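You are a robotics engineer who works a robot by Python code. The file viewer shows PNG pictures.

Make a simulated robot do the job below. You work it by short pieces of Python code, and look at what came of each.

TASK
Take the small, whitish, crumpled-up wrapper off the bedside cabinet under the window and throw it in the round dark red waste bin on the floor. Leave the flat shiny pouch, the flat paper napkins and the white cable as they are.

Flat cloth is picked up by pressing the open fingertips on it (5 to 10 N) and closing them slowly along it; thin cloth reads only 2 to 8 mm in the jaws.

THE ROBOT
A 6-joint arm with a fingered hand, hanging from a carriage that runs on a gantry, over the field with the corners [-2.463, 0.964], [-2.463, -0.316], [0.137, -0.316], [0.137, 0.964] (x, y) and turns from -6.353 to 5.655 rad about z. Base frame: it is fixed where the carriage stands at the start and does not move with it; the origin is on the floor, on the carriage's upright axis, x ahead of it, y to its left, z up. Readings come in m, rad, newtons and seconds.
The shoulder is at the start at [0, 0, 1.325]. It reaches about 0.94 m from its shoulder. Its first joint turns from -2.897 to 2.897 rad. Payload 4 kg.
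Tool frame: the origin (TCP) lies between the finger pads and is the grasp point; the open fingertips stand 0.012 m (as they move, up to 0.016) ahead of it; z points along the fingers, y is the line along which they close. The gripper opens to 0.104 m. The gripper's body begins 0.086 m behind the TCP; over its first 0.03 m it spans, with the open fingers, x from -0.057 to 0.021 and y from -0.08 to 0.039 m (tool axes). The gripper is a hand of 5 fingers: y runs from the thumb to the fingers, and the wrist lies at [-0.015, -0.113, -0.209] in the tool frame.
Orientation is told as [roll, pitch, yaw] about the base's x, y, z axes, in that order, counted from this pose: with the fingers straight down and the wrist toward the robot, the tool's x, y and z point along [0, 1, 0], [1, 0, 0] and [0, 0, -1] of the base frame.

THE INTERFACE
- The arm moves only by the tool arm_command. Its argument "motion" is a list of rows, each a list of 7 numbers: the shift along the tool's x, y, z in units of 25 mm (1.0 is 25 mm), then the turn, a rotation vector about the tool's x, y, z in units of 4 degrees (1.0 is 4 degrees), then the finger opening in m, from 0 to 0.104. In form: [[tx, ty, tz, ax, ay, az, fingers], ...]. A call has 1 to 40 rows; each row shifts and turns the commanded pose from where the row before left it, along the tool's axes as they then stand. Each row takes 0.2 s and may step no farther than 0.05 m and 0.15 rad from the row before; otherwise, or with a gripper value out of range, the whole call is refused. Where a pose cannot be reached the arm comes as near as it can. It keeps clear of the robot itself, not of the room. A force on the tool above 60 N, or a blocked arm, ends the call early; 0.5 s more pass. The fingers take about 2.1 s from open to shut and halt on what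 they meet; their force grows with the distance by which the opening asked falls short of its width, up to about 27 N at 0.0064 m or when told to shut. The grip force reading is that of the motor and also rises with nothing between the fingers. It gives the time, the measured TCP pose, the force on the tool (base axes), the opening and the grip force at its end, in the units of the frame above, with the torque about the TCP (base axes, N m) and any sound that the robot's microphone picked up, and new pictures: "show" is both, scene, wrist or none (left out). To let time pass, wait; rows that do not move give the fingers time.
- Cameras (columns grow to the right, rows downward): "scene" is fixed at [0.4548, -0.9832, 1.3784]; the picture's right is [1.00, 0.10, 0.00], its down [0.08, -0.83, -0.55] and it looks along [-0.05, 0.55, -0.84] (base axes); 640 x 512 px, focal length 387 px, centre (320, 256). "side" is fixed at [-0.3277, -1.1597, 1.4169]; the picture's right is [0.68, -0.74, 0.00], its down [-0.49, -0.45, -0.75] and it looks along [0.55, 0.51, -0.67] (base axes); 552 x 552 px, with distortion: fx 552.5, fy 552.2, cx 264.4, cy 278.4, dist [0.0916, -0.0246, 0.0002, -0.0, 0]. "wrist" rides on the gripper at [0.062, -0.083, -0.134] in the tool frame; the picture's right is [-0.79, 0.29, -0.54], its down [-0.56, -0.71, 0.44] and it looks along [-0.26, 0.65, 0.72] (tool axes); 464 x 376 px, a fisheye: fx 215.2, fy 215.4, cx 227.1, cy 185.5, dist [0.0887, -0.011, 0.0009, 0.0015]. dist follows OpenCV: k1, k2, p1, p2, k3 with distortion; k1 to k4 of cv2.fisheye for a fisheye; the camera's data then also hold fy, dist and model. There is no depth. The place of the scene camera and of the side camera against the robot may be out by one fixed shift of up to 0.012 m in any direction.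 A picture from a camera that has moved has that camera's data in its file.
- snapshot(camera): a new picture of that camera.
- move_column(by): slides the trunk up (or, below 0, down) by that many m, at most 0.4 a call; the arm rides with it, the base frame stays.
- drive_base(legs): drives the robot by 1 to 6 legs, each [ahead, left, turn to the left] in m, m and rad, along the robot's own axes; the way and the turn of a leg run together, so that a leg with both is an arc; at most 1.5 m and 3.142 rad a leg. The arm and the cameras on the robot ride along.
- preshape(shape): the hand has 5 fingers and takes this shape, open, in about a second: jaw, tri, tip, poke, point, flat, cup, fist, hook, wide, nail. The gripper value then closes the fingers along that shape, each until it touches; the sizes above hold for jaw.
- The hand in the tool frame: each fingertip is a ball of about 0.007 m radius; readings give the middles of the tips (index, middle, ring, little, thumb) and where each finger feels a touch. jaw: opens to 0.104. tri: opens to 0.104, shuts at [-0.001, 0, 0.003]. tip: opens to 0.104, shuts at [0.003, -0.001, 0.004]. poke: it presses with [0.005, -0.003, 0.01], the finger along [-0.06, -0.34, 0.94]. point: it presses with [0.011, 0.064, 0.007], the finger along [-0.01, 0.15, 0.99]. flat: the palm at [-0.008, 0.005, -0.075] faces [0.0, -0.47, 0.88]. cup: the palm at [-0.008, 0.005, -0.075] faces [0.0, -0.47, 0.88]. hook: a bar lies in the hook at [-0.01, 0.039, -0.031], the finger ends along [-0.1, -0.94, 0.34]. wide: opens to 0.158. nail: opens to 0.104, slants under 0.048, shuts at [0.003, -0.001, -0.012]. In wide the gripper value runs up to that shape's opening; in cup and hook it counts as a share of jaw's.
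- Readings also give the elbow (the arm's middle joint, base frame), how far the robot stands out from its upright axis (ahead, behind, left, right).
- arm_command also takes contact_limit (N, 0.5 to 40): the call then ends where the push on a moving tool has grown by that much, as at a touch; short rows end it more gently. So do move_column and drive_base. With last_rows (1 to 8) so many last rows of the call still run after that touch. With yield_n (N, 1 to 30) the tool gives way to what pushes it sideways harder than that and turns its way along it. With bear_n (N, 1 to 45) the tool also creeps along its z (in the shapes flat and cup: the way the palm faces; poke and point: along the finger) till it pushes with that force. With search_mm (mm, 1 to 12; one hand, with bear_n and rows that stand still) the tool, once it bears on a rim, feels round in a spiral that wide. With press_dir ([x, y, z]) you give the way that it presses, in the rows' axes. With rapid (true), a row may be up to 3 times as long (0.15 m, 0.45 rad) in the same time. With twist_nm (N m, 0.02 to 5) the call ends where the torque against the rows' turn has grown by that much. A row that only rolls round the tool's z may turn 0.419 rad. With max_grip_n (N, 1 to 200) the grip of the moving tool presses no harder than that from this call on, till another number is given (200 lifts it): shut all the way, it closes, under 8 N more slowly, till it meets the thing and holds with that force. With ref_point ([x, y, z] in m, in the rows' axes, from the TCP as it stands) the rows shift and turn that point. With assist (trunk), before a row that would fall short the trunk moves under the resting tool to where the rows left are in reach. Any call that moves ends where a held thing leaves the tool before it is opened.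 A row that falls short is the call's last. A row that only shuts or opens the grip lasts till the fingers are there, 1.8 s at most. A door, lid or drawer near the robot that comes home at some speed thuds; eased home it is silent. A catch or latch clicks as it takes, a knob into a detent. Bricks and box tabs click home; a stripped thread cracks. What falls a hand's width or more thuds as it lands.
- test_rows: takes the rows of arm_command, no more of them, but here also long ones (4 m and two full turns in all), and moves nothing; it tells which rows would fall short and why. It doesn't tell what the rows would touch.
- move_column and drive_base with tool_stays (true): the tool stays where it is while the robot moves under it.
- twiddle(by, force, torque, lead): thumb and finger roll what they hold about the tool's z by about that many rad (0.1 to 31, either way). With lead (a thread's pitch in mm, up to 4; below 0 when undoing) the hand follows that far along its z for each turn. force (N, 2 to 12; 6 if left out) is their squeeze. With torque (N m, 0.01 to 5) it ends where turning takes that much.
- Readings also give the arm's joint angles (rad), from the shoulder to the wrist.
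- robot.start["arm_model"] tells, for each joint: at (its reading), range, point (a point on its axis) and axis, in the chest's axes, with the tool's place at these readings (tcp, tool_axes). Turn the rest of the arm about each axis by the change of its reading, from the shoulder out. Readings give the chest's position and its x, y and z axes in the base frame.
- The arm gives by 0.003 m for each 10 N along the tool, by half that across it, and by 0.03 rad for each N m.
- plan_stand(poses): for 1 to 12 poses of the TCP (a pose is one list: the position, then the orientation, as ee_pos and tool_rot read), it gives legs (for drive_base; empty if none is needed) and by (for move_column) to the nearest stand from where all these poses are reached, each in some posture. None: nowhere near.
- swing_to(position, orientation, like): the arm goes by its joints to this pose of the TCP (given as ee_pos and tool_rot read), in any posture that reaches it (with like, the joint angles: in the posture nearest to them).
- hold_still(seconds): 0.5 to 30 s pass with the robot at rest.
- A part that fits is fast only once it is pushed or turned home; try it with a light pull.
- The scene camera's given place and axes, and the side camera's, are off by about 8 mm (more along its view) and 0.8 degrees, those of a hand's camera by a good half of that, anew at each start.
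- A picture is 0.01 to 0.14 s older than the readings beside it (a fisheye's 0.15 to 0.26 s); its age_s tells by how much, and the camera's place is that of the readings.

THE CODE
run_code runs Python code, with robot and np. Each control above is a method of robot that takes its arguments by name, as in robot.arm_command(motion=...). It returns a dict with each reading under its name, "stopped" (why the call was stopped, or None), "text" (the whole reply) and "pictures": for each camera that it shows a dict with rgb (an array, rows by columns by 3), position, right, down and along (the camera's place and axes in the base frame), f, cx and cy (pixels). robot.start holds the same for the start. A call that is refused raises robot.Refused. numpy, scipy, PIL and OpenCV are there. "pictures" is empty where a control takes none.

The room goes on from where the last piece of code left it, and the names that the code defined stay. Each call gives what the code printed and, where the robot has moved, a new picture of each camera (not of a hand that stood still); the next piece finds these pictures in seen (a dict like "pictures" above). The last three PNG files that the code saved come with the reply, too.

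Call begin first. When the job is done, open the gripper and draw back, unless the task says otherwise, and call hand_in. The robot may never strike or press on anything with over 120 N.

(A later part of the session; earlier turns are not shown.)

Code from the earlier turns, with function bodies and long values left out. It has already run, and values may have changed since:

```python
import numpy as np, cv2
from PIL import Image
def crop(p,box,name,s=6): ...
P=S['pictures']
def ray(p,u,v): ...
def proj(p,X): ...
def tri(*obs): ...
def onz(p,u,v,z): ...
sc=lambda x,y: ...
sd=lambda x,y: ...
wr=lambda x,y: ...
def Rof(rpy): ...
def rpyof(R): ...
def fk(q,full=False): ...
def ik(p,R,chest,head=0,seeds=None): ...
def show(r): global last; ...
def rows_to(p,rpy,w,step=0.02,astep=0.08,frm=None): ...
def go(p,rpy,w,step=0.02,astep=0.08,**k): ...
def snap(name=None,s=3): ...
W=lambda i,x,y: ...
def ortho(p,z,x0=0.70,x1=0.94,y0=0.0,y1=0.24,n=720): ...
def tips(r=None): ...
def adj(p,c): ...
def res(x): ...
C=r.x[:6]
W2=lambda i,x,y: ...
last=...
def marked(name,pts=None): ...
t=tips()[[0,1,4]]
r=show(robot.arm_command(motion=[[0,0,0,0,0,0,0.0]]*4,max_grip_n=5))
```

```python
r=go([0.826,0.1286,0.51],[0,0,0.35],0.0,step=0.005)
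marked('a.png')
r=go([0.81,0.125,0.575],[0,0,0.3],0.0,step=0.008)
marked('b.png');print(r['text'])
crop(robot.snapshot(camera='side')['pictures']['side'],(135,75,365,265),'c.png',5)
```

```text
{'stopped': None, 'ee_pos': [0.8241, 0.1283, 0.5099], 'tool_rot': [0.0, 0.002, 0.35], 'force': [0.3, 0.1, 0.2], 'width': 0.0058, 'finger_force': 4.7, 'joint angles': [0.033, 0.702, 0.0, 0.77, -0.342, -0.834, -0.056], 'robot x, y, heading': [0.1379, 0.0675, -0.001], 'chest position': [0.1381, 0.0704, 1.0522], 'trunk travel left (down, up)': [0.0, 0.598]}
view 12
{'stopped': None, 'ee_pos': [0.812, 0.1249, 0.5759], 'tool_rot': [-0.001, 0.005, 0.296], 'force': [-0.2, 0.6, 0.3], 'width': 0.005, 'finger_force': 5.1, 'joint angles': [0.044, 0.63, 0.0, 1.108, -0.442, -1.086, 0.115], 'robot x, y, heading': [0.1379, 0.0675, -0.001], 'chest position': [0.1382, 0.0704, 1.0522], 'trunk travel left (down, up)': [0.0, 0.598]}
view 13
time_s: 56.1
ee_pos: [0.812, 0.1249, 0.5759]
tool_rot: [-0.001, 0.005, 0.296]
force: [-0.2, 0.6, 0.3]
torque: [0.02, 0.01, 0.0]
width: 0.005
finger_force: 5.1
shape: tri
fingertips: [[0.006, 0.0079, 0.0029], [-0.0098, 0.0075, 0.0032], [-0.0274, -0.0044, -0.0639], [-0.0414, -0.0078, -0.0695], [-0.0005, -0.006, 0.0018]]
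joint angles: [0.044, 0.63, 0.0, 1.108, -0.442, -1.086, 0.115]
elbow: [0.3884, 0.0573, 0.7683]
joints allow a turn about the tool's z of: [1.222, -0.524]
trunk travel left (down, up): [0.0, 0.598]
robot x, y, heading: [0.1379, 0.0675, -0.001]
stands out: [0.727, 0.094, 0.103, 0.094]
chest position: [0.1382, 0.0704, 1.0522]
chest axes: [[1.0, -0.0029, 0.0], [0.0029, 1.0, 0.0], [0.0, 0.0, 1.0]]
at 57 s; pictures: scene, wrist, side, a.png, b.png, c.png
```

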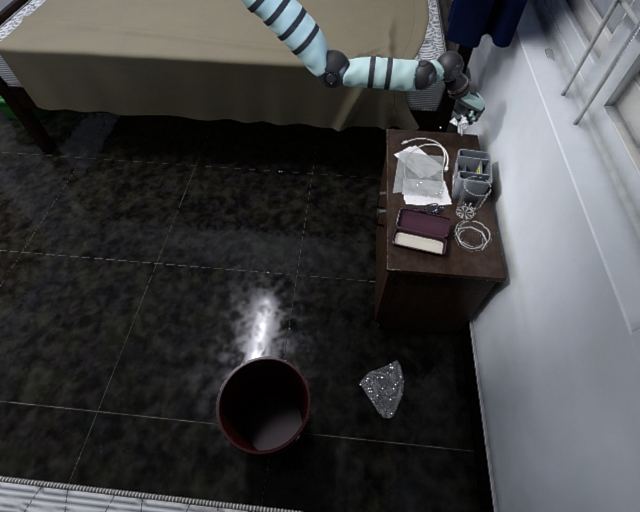

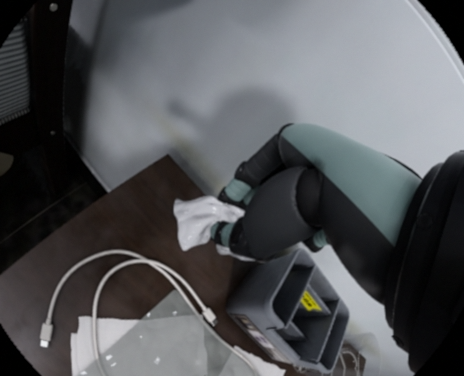

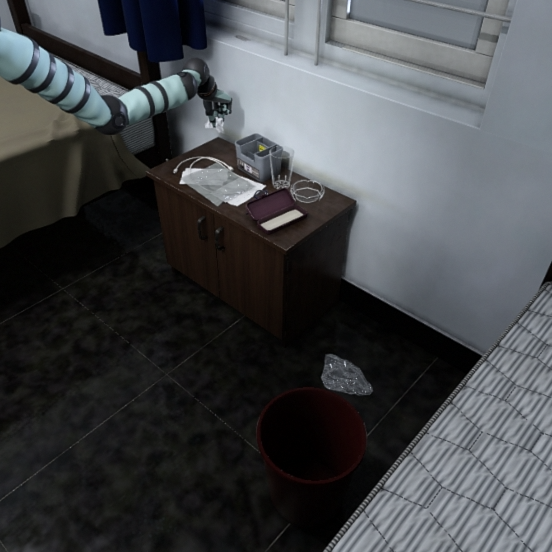

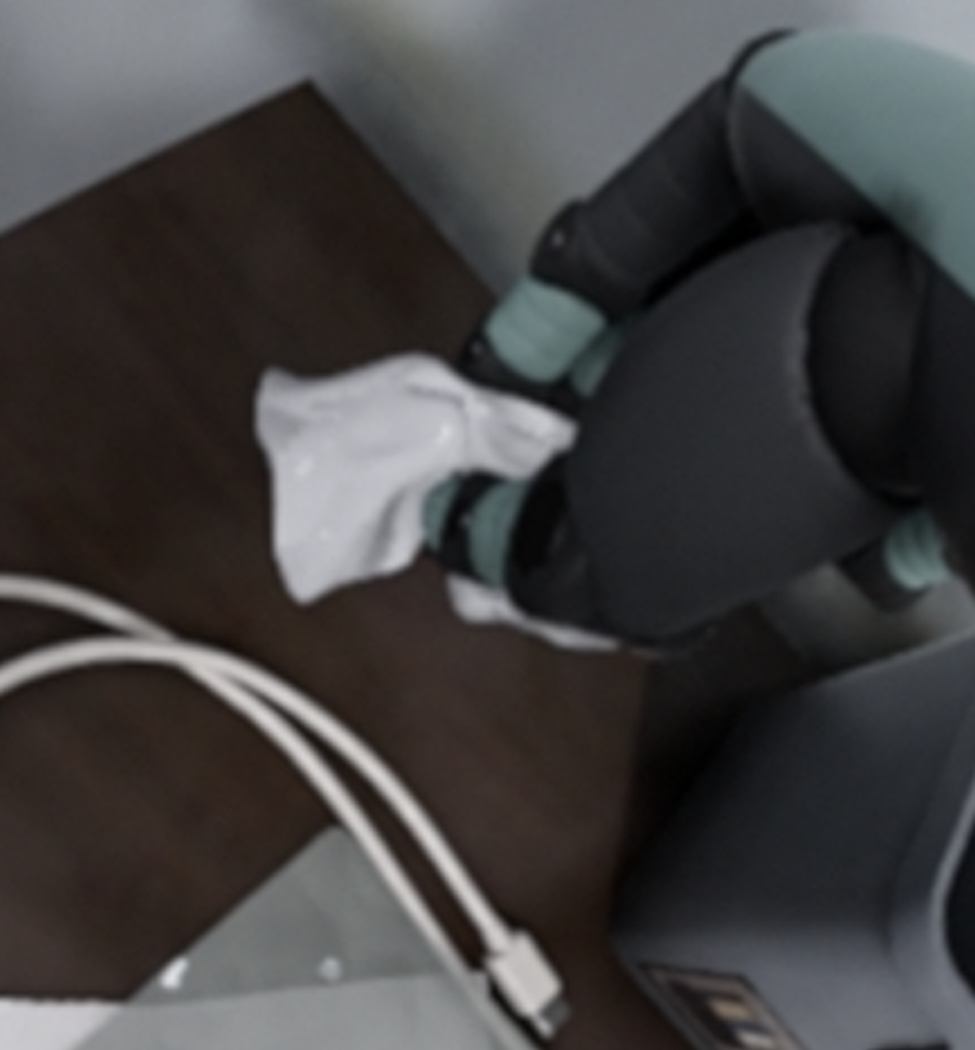

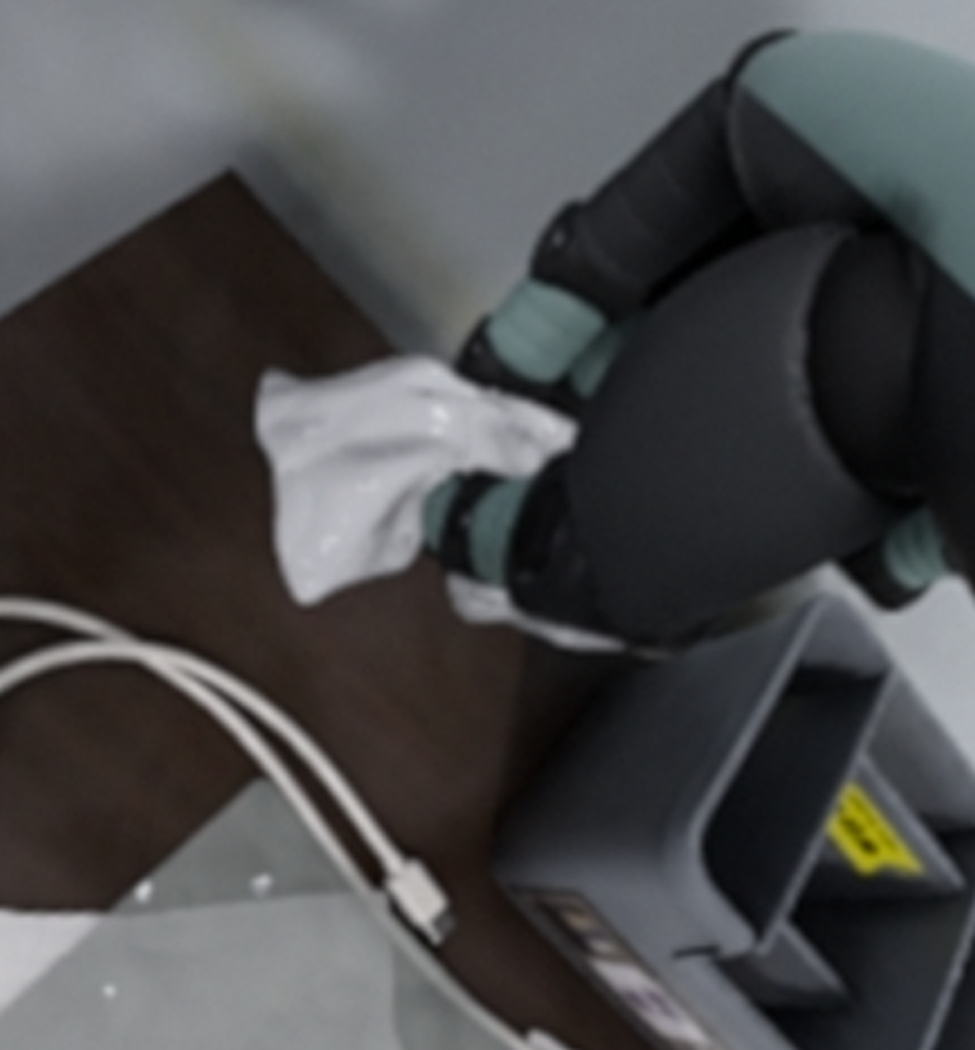

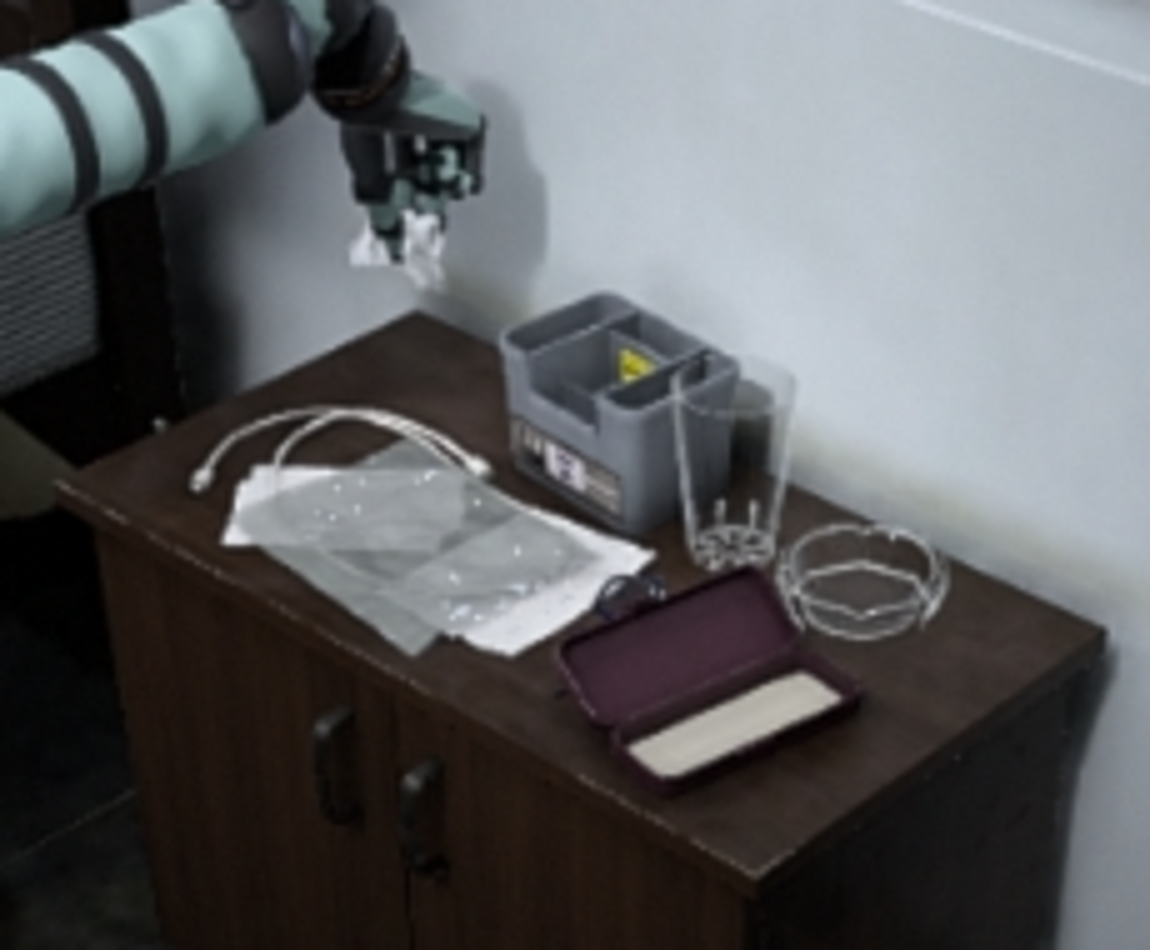

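```python
go([0.72,0.085,0.575],[0,0,0.05],0.0,step=0.012)
show(robot.drive_base(legs=[[-0.25,0,0]]))
go([0.36,0.07,0.51],[0,0,0],0.0,step=0.012)
# bin rim
rim_sc=np.array([(435,815),(447,768),(480,730),(530,714),(580,727),(612,768),(620,800),(608,858),(575,896),(525,910),(475,897),(445,862)])/2-.5
for z in (0.26,0.28,0.30):
    Q=np.array([onz(P['scene'],u,v,z) for u,v in rim_sc]);A=np.c_[2*Q[:,:2],np.ones(len(Q))];s=np.linalg.lstsq(A,(Q[:,:2]**2).sum(1),rcond=None)[0]
    print(z,s[:2],np.sqrt(s[2]+s[0]**2+s[1]**2),onz(P['side'],311.5,436,z))
print('bed2',onz(P['scene'],150,490,0.5),onz(P['side'],400,462,0.5),onz(P['side'],500,342,0.5))
```

```text
{'stopped': None, 'ee_pos': [0.7198, 0.0845, 0.5746], 'tool_rot': [0.003, 0.001, 0.05], 'force': [-0.1, 1.0, -0.5], 'width': 0.005, 'finger_force': 5.2, 'joint angles': [0.051, 0.323, 0.0, 1.602, -0.227, -1.278, 0.136], 'robot x, y, heading': [0.1379, 0.0675, -0.001], 'chest position': [0.1382, 0.0703, 1.0522], 'trunk travel left (down, up)': [0.0, 0.598]}
{'stopped': None, 'ee_pos': [0.4689, 0.0857, 0.5727], 'tool_rot': [0.003, 0.002, 0.05], 'force': [-0.5, -0.1, 0.0], 'width': 0.005, 'finger_force': 5.0, 'joint angles': [0.051, 0.323, 0.0, 1.6, -0.223, -1.276, 0.134], 'robot x, y, heading': [-0.1123, 0.0686, -0.006], 'chest position': [-0.1138, 0.0712, 1.0519], 'trunk travel left (down, up)': [-0.001, 0.597]}
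{'stopped': None, 'ee_pos': [0.36, 0.0699, 0.5111], 'tool_rot': [-0.004, -0.002, 0.007], 'force': [-0.6, -0.1, -1.0], 'width': 0.005, 'finger_force': 5.3, 'joint angles': [0.07, 0.0, 0.0, 1.824, -0.115, -1.176, 0.04], 'robot x, y, heading': [-0.1128, 0.0686, -0.006], 'chest position': [-0.1139, 0.0712, 1.0519], 'trunk travel left (down, up)': [-0.001, 0.597]}
0.26 [ 0.27426297 -0.74971225] 0.1294309620585404 [ 0.29   -0.7433  0.26  ]
0.28 [ 0.27748123 -0.7538722 ] 0.12709586078223833 [ 0.2793 -0.7505  0.28  ]
0.3 [ 0.28075476 -0.75804226] 0.12478720482713547 [ 0.2687 -0.7577  0.3   ]
bed2 [ 0.1225 -0.9828  0.5   ] [ 0.2293 -0.9786  0.5   ] [ 0.6236 -0.9818  0.5   ]
at 64 s; pictures: scene, wrist, side
```

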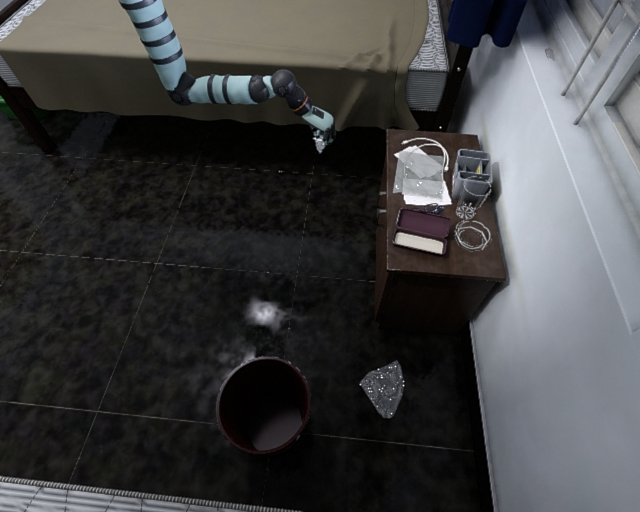

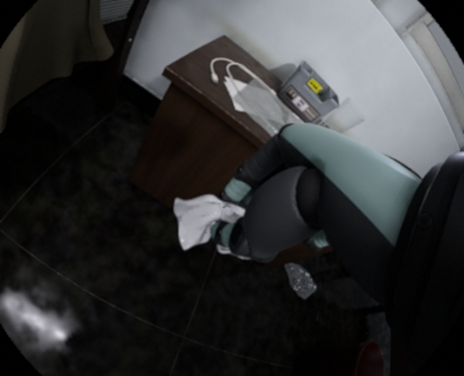

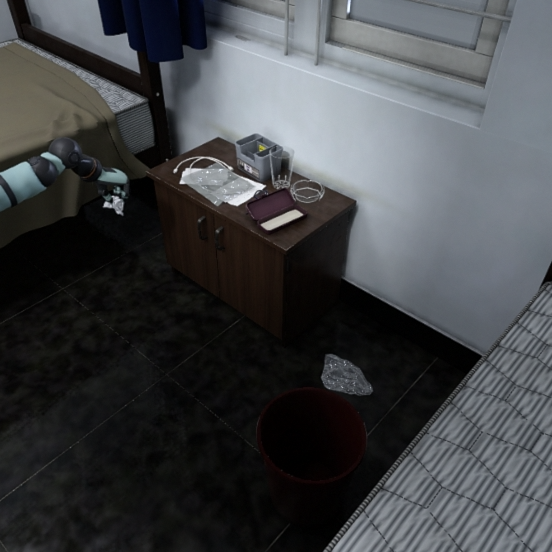

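```python
hd=-1.25
show(robot.drive_base(legs=[[0,0,hd-last['robot x, y, heading'][2]]]))
x,y,h=last['robot x, y, heading']
d=np.array([0.128-x,-0.305-y]);c,s=np.cos(h),np.sin(h)
show(robot.drive_base(legs=[[float(c*d[0]+s*d[1]),float(-s*d[0]+c*d[1]),0]]))
print(robot.test_rows(motion=rows_to([0.278,-0.752,0.28],[0,0,hd],0.0))['text'])
```

```text
{'stopped': None, 'ee_pos': [0.0315, -0.3792, 0.5106], 'tool_rot': [-0.004, -0.002, -1.255], 'force': [0.6, -0.3, 0.0], 'width': 0.0051, 'finger_force': 5.3, 'joint angles': [0.063, 0.0, 0.0, 1.824, -0.096, -1.176, 0.035], 'robot x, y, heading': [-0.1101, 0.0711, -1.258], 'chest position': [-0.1137, 0.0711, 1.0519], 'trunk travel left (down, up)': [-0.001, 0.597]}
{'stopped': None, 'ee_pos': [0.2691, -0.7618, 0.5113], 'tool_rot': [-0.004, 0.0, -1.251], 'force': [-1.0, -0.5, -0.4], 'width': 0.0051, 'finger_force': 5.2, 'joint angles': [0.061, 0.0, 0.0, 1.824, -0.089, -1.178, 0.031], 'robot x, y, heading': [0.1224, -0.3132, -1.25], 'chest position': [0.1234, -0.3112, 1.0517], 'trunk travel left (down, up)': [-0.001, 0.597]}
every row is in reach
fingertips at the last pose, as now bent (base frame): [[0.289, -0.758, 0.277], [0.273, -0.762, 0.277], [0.253, -0.756, 0.344], [0.238, -0.758, 0.349], [0.278, -0.747, 0.278]]
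at 71 s; pictures: scene, wrist, side
```

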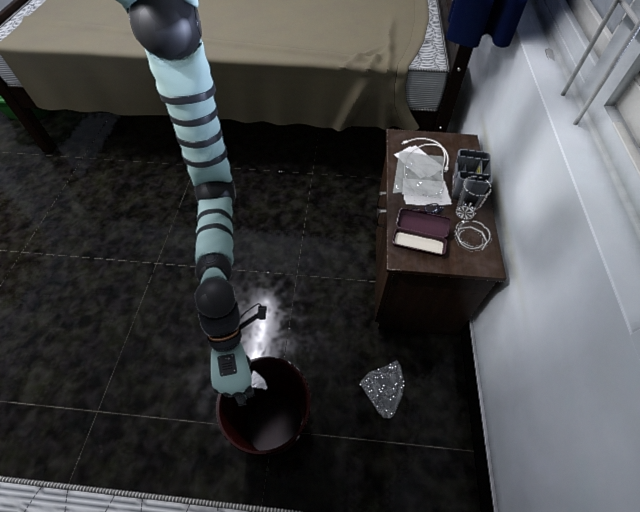

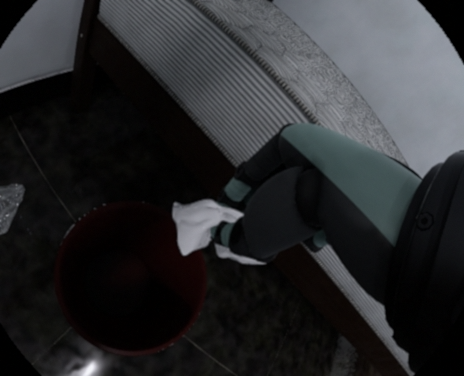

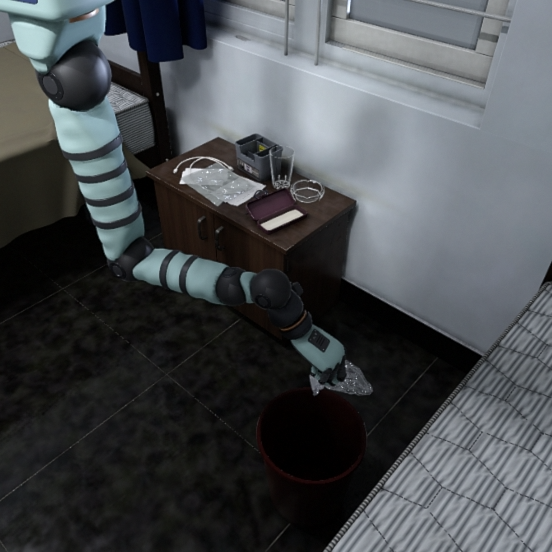

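```python
a=adj(seen['wrist'],C)
Q=np.array([onz(a,u,v,0.28) for u,v in [(55,277),(64,240),(95,210),(130,203),(206,285),(195,321),(160,350),(125,354),(80,334)]])
A=np.c_[2*Q[:,:2],np.ones(len(Q))];s=np.linalg.lstsq(A,(Q[:,:2]**2).sum(1),rcond=None)[0];print(s[:2],np.sqrt(s[2]+s[0]**2+s[1]**2))
go([0.278,-0.752,0.36],[0,0,hd],0.0,step=0.012)
v=snap();a=adj(v,C)
im=cv2.resize(np.clip((v['rgb']/255.)**0.55*255,0,255).astype('uint8'),None,fx=2,fy=2,interpolation=cv2.INTER_CUBIC)
th=np.linspace(0,2*np.pi,36)
for u in (proj(a,np.c_[0.278+.127*np.cos(th),-0.752+.127*np.sin(th),np.full(36,.28)])+.5)*2: cv2.circle(im,(int(u[0]),int(u[1])),2,(0,255,0),-1)
Image.fromarray(im).save('a.png')
```

```text
[ 0.2714389  -0.73778346] 0.1252087543746867
{'stopped': None, 'ee_pos': [0.2797, -0.7526, 0.3599], 'tool_rot': [-0.004, -0.002, -1.251], 'force': [-0.1, 0.4, 0.1], 'width': 0.0051, 'finger_force': 5.0, 'joint angles': [0.01, 0.021, 0.0, 1.332, -0.005, -0.703, -0.009], 'robot x, y, heading': [0.1226, -0.3135, -1.25], 'chest position': [0.1248, -0.3112, 1.0511], 'trunk travel left (down, up)': [-0.001, 0.597]}
view 14
at 74 s; pictures: scene, wrist, side, a.png
```

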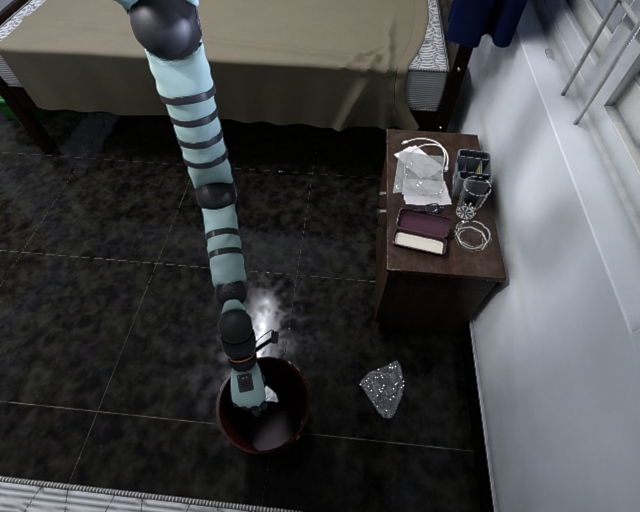

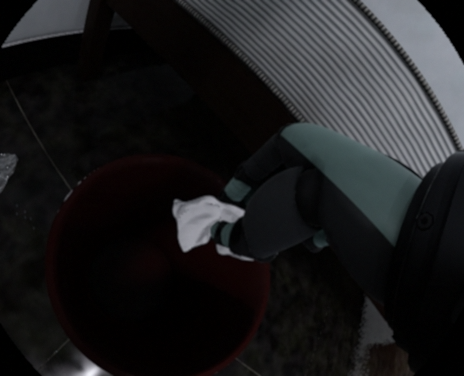

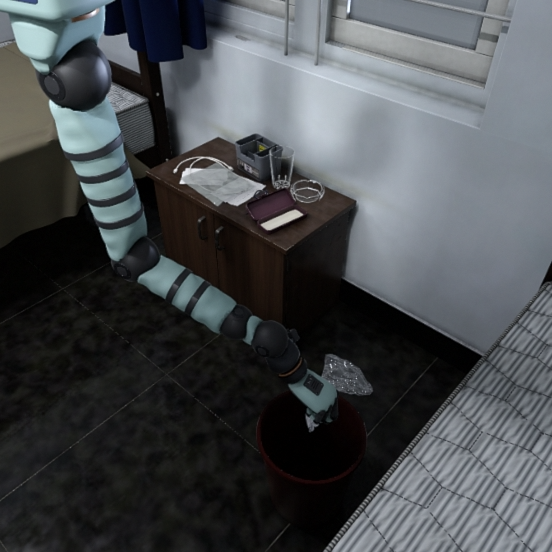

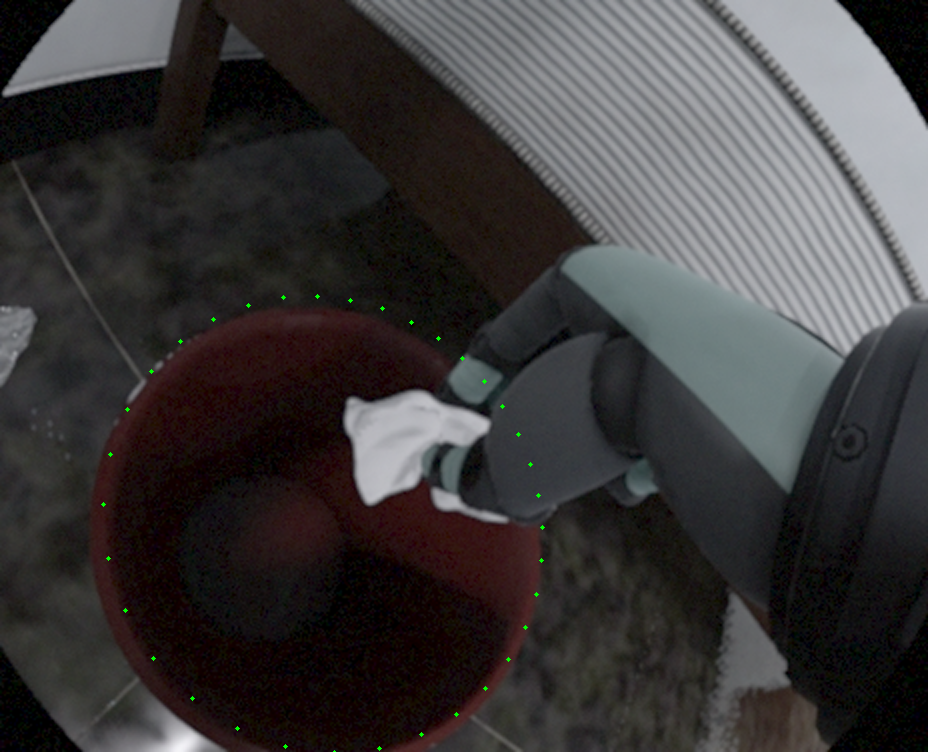

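```python
def bright(v,name,g=0.55):
    Image.fromarray(cv2.resize(np.clip((v['rgb']/255.)**g*255,0,255).astype('uint8'),None,fx=2,fy=2,interpolation=cv2.INTER_CUBIC)).save(name)
go([0.274,-0.742,0.33],[0,0,hd],0.0,step=0.012)
r=go([0.274,-0.742,0.265],[0,0,hd],0.0,step=0.005,contact_limit=4)
if r['stopped'] is None:
    r=show(robot.arm_command(motion=[[0,0,0,0,0,0,w] for w in (0.03,0.06,0.09,0.104,0.104,0.104)]));print(r['text'])
    r=robot.hold_still(seconds=1.5);print(r['text'])
bright(snap(),'a.png')
```

```text
{'stopped': None, 'ee_pos': [0.2739, -0.7422, 0.3302], 'tool_rot': [0.005, -0.005, -1.254], 'force': [-0.3, -0.4, 0.4], 'width': 0.0051, 'finger_force': 4.9, 'joint angles': [0.028, 0.021, 0.0, 1.234, -0.026, -0.606, -0.005], 'robot x, y, heading': [0.1226, -0.3135, -1.25], 'chest position': [0.1248, -0.3112, 1.0511], 'trunk travel left (down, up)': [-0.001, 0.597]}
{'stopped': None, 'ee_pos': [0.2744, -0.7408, 0.2649], 'tool_rot': [-0.001, 0.006, -1.247], 'force': [-0.2, -1.0, -0.2], 'width': 0.0051, 'finger_force': 4.6, 'joint angles': [0.024, 0.15, 0.0, 0.836, -0.019, -0.347, -0.021], 'robot x, y, heading': [0.1226, -0.3135, -1.25], 'chest position': [0.125, -0.3111, 1.0511], 'trunk travel left (down, up)': [-0.001, 0.597]}
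{'stopped': None, 'ee_pos': [0.2741, -0.7405, 0.2647], 'tool_rot': [-0.001, 0.007, -1.246], 'force': [0.0, -0.2, -0.5], 'width': 0.0978, 'finger_force': 0.1, 'joint angles': [0.024, 0.15, 0.0, 0.836, -0.021, -0.349, -0.023], 'robot x, y, heading': [0.1226, -0.3135, -1.25], 'chest position': [0.1248, -0.3111, 1.0511], 'trunk travel left (down, up)': [-0.001, 0.597]}
time_s: 86.5
ee_pos: [0.2741, -0.7405, 0.2647]
tool_rot: [-0.001, 0.007, -1.246]
force: [0.0, -0.2, -0.5]
mean force: [0.0, -0.06, -0.07]
torque: [-0.01, -0.02, -0.03]
width: 0.0978
finger_force: 0.1
shape: tri
fingertips: [[0.0111, 0.054, 0.0042], [-0.0099, 0.0587, 0.0048], [-0.0256, -0.0073, -0.0555], [-0.0424, -0.0092, -0.0619], [-0.0001, -0.0601, 0.0019]]
joint angles: [0.024, 0.15, 0.0, 0.836, -0.021, -0.349, -0.023]
elbow: [0.1506, -0.4014, 0.6828]
joints allow a turn about the tool's z of: [0.873, -0.698]
trunk travel left (down, up): [-0.001, 0.597]
robot x, y, heading: [0.1226, -0.3135, -1.25]
stands out: [0.531, 0.094, 0.094, 0.094]
chest position: [0.1248, -0.3111, 1.0511]
chest axes: [[0.3105, -0.9506, 0.0], [0.9506, 0.3105, 0.0], [0.0, 0.0, 1.0]]
time_s: 88.1
ee_pos: [0.2741, -0.7405, 0.2647]
tool_rot: [-0.001, 0.007, -1.246]
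force: [1.0, 0.8, 0.1]
mean force: [0.02, 0.21, -0.03]
torque: [0.01, 0.01, 0.01]
width: 0.0978
finger_force: 0.1
shape: tri
fingertips: [[0.0111, 0.054, 0.0042], [-0.0099, 0.0587, 0.0048], [-0.0256, -0.0073, -0.0555], [-0.0424, -0.0092, -0.0619], [-0.0001, -0.0601, 0.0019]]
joint angles: [0.024, 0.15, 0.0, 0.836, -0.021, -0.349, -0.023]
elbow: [0.1506, -0.4014, 0.6828]
trunk travel left (down, up): [-0.001, 0.597]
robot x, y, heading: [0.1226, -0.3135, -1.25]
stands out: [0.531, 0.094, 0.094, 0.094]
chest position: [0.1248, -0.3111, 1.0511]
chest axes: [[0.3105, -0.9506, 0.0], [0.9506, 0.3105, 0.0], [0.0, 0.0, 1.0]]
view 15
at 89 s; pictures: scene, wrist, side, a.png
```

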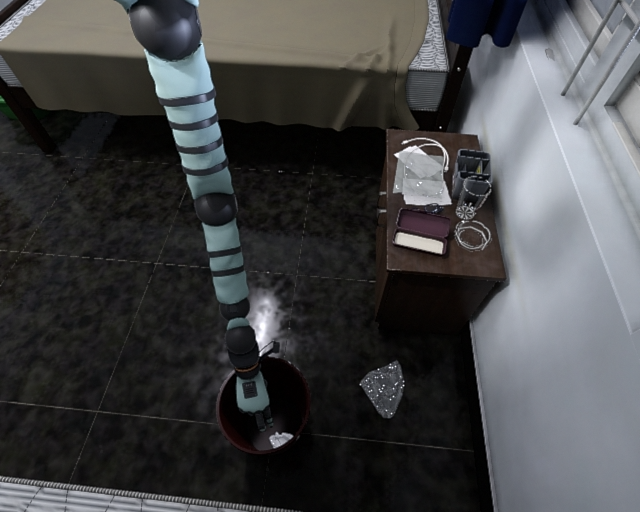

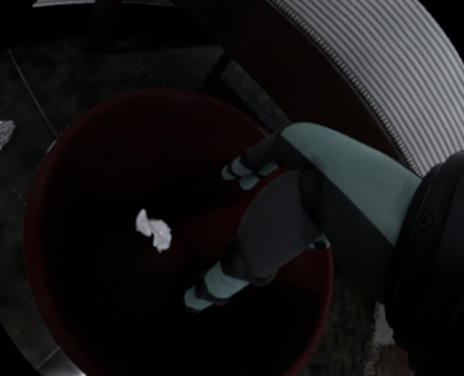

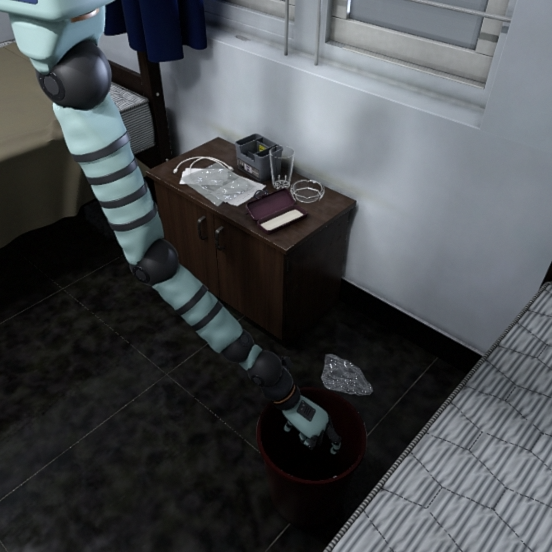

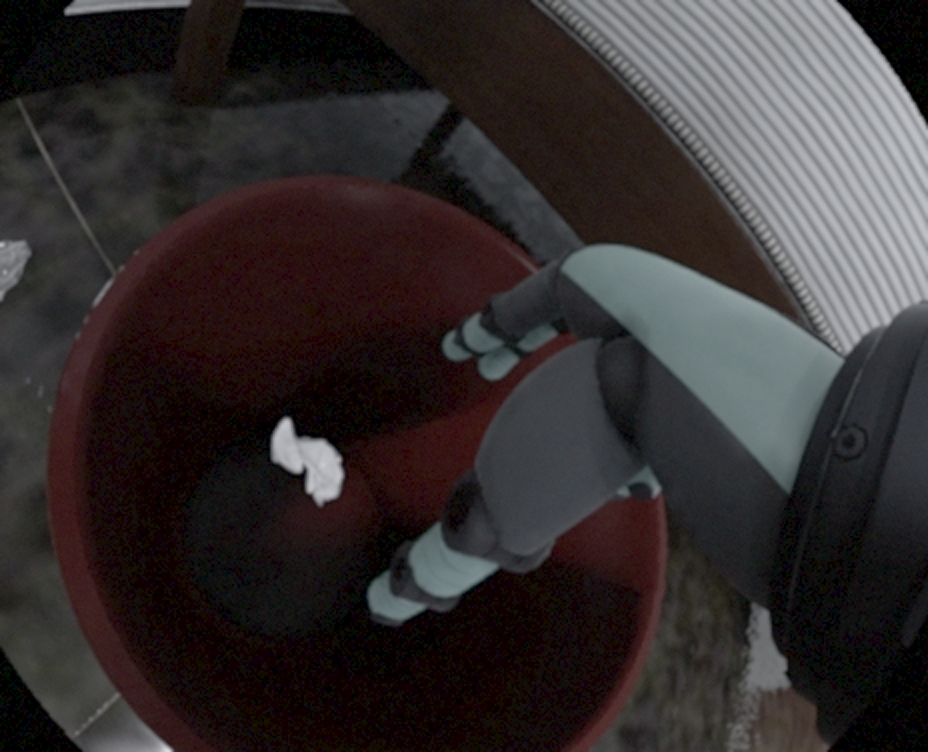

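```python
go([0.274,-0.742,0.50],[0,0,hd],0.104,step=0.02)
show(robot.move_column(by=0.2))
show(robot.drive_base(legs=[[-0.3,-0.1,0]]))
robot.hold_still(seconds=1.0)
s1=robot.snapshot(camera='scene')['pictures']['scene'];s2=robot.snapshot(camera='side')['pictures']['side']
def pair(a,b,box,s,name):
    x0,y0,x1,y1=box
    Image.fromarray(cv2.resize(np.hstack([a['rgb'][y0:y1,x0:x1],b['rgb'][y0:y1,x0:x1]]),None,fx=s,fy=s,interpolation=cv2.INTER_CUBIC)).save(name)
pair(P['scene'],s1,(370,110,520,290),5,'a.png');pair(P['side'],s2,(135,115,365,265),3.5,'b.png');pair(P['scene'],s1,(200,340,420,470),3.5,'c.png')
```

```text
{'stopped': None, 'ee_pos': [0.2708, -0.7421, 0.5008], 'tool_rot': [-0.003, 0.005, -1.257], 'force': [0.3, -0.9, -0.2], 'width': 0.0978, 'finger_force': 0.0, 'joint angles': [0.031, -0.051, 0.0, 1.847, -0.044, -1.155, 0.012], 'robot x, y, heading': [0.1226, -0.3135, -1.25], 'chest position': [0.1248, -0.3112, 1.0511], 'trunk travel left (down, up)': [-0.001, 0.597]}
{'stopped': None, 'ee_pos': [0.2708, -0.7418, 0.7006], 'tool_rot': [-0.003, 0.005, -1.257], 'force': [0.5, -0.1, 0.7], 'width': 0.0978, 'finger_force': 0.1, 'joint angles': [0.033, -0.051, 0.0, 1.848, -0.047, -1.157, 0.014], 'robot x, y, heading': [0.1226, -0.3135, -1.25], 'chest position': [0.1249, -0.3108, 1.2506], 'trunk travel left (down, up)': [-0.201, 0.397]}
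{'stopped': None, 'ee_pos': [0.0859, -0.4909, 0.7005], 'tool_rot': [-0.003, 0.005, -1.257], 'force': [-0.3, -0.2, 0.8], 'width': 0.0978, 'finger_force': 0.0, 'joint angles': [0.033, -0.049, 0.0, 1.85, -0.047, -1.161, 0.014], 'robot x, y, heading': [-0.0625, -0.0579, -1.251], 'chest position': [-0.0613, -0.0607, 1.25], 'trunk travel left (down, up)': [-0.2, 0.398]}
at 101 s; pictures: scene, wrist, side, a.png, b.png, c.png
```

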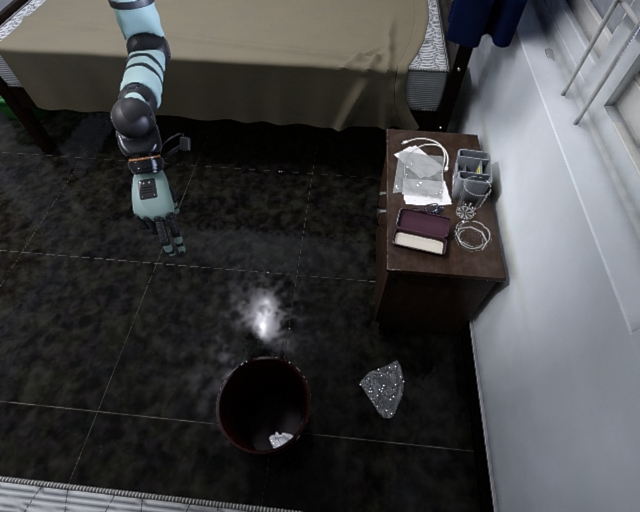

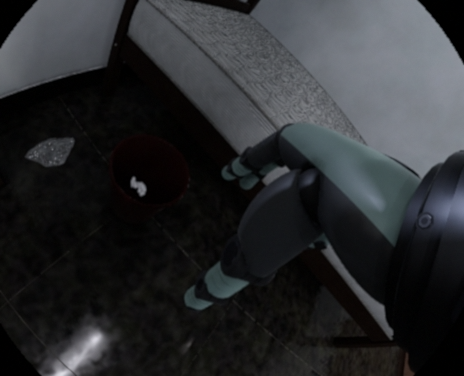

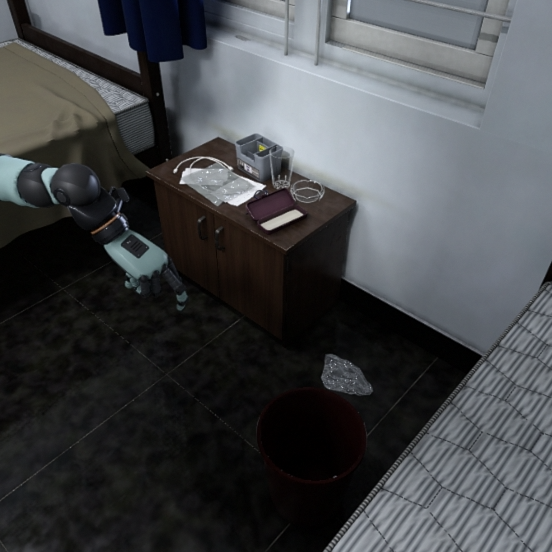

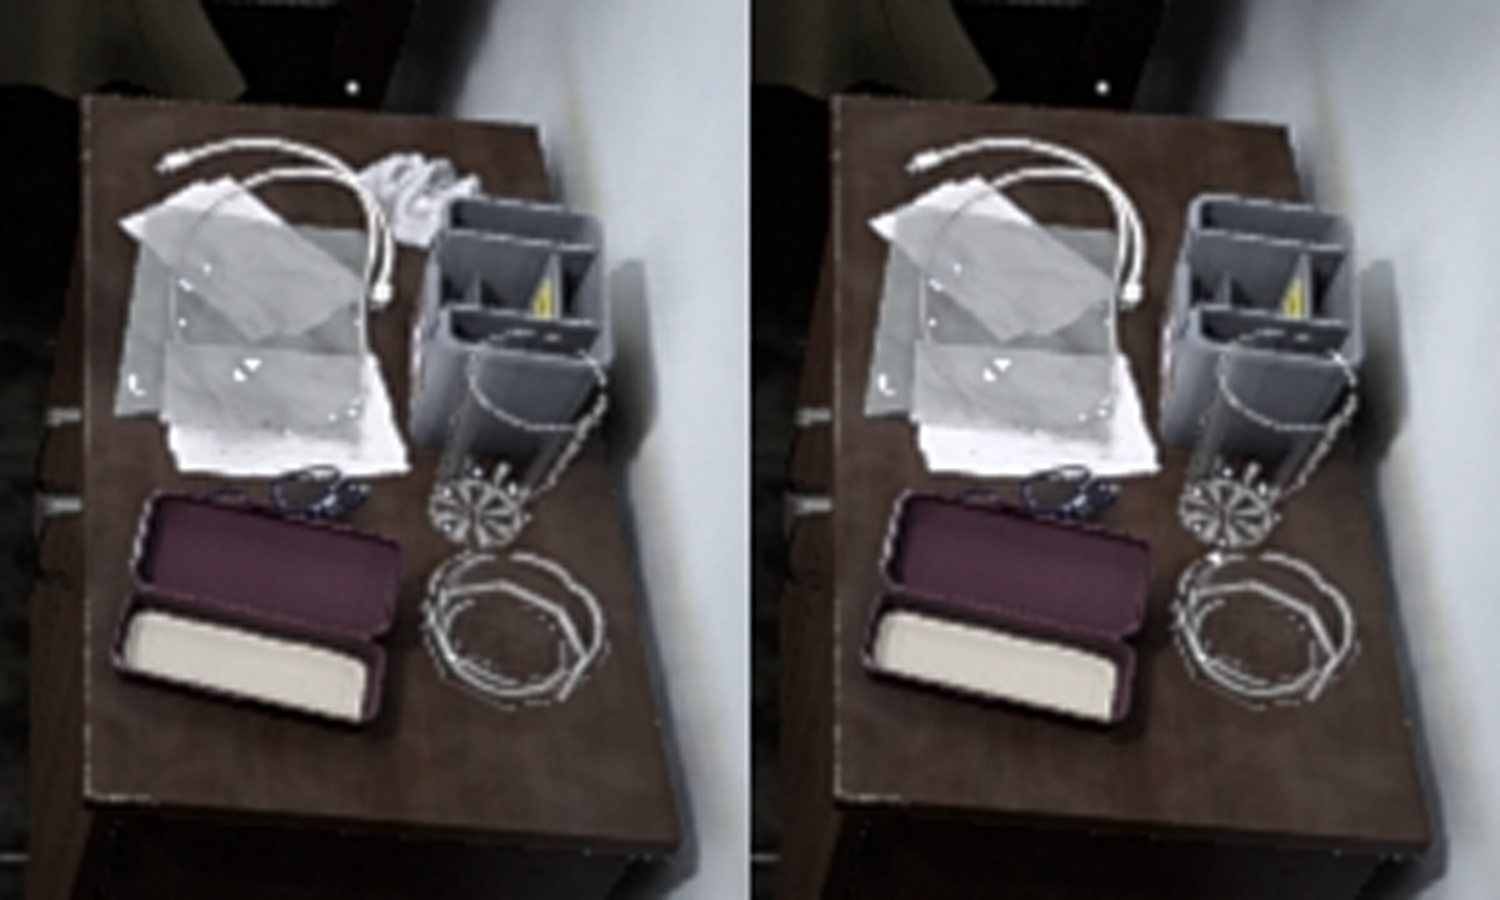

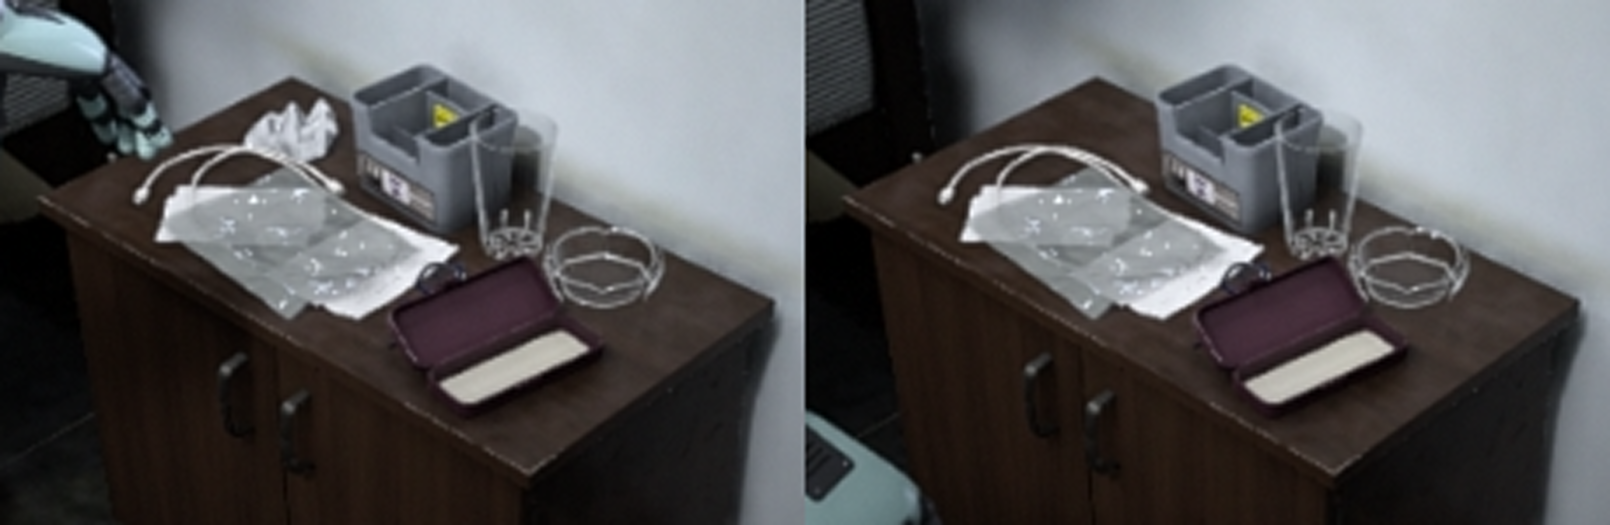

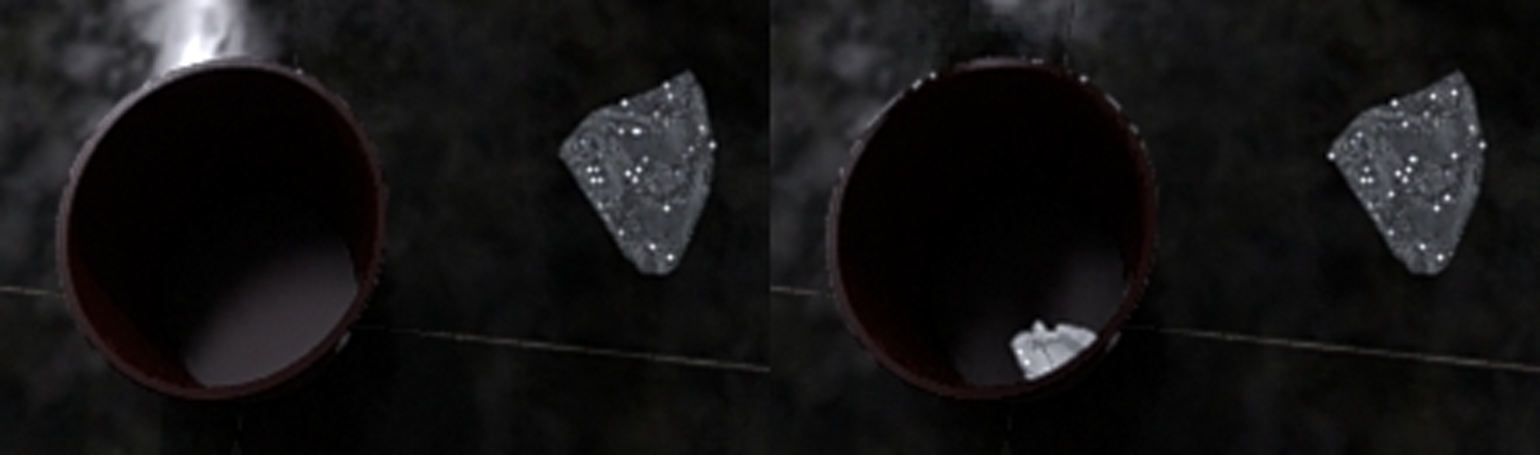

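Request:
hand_in()

```text
Handed in.
```

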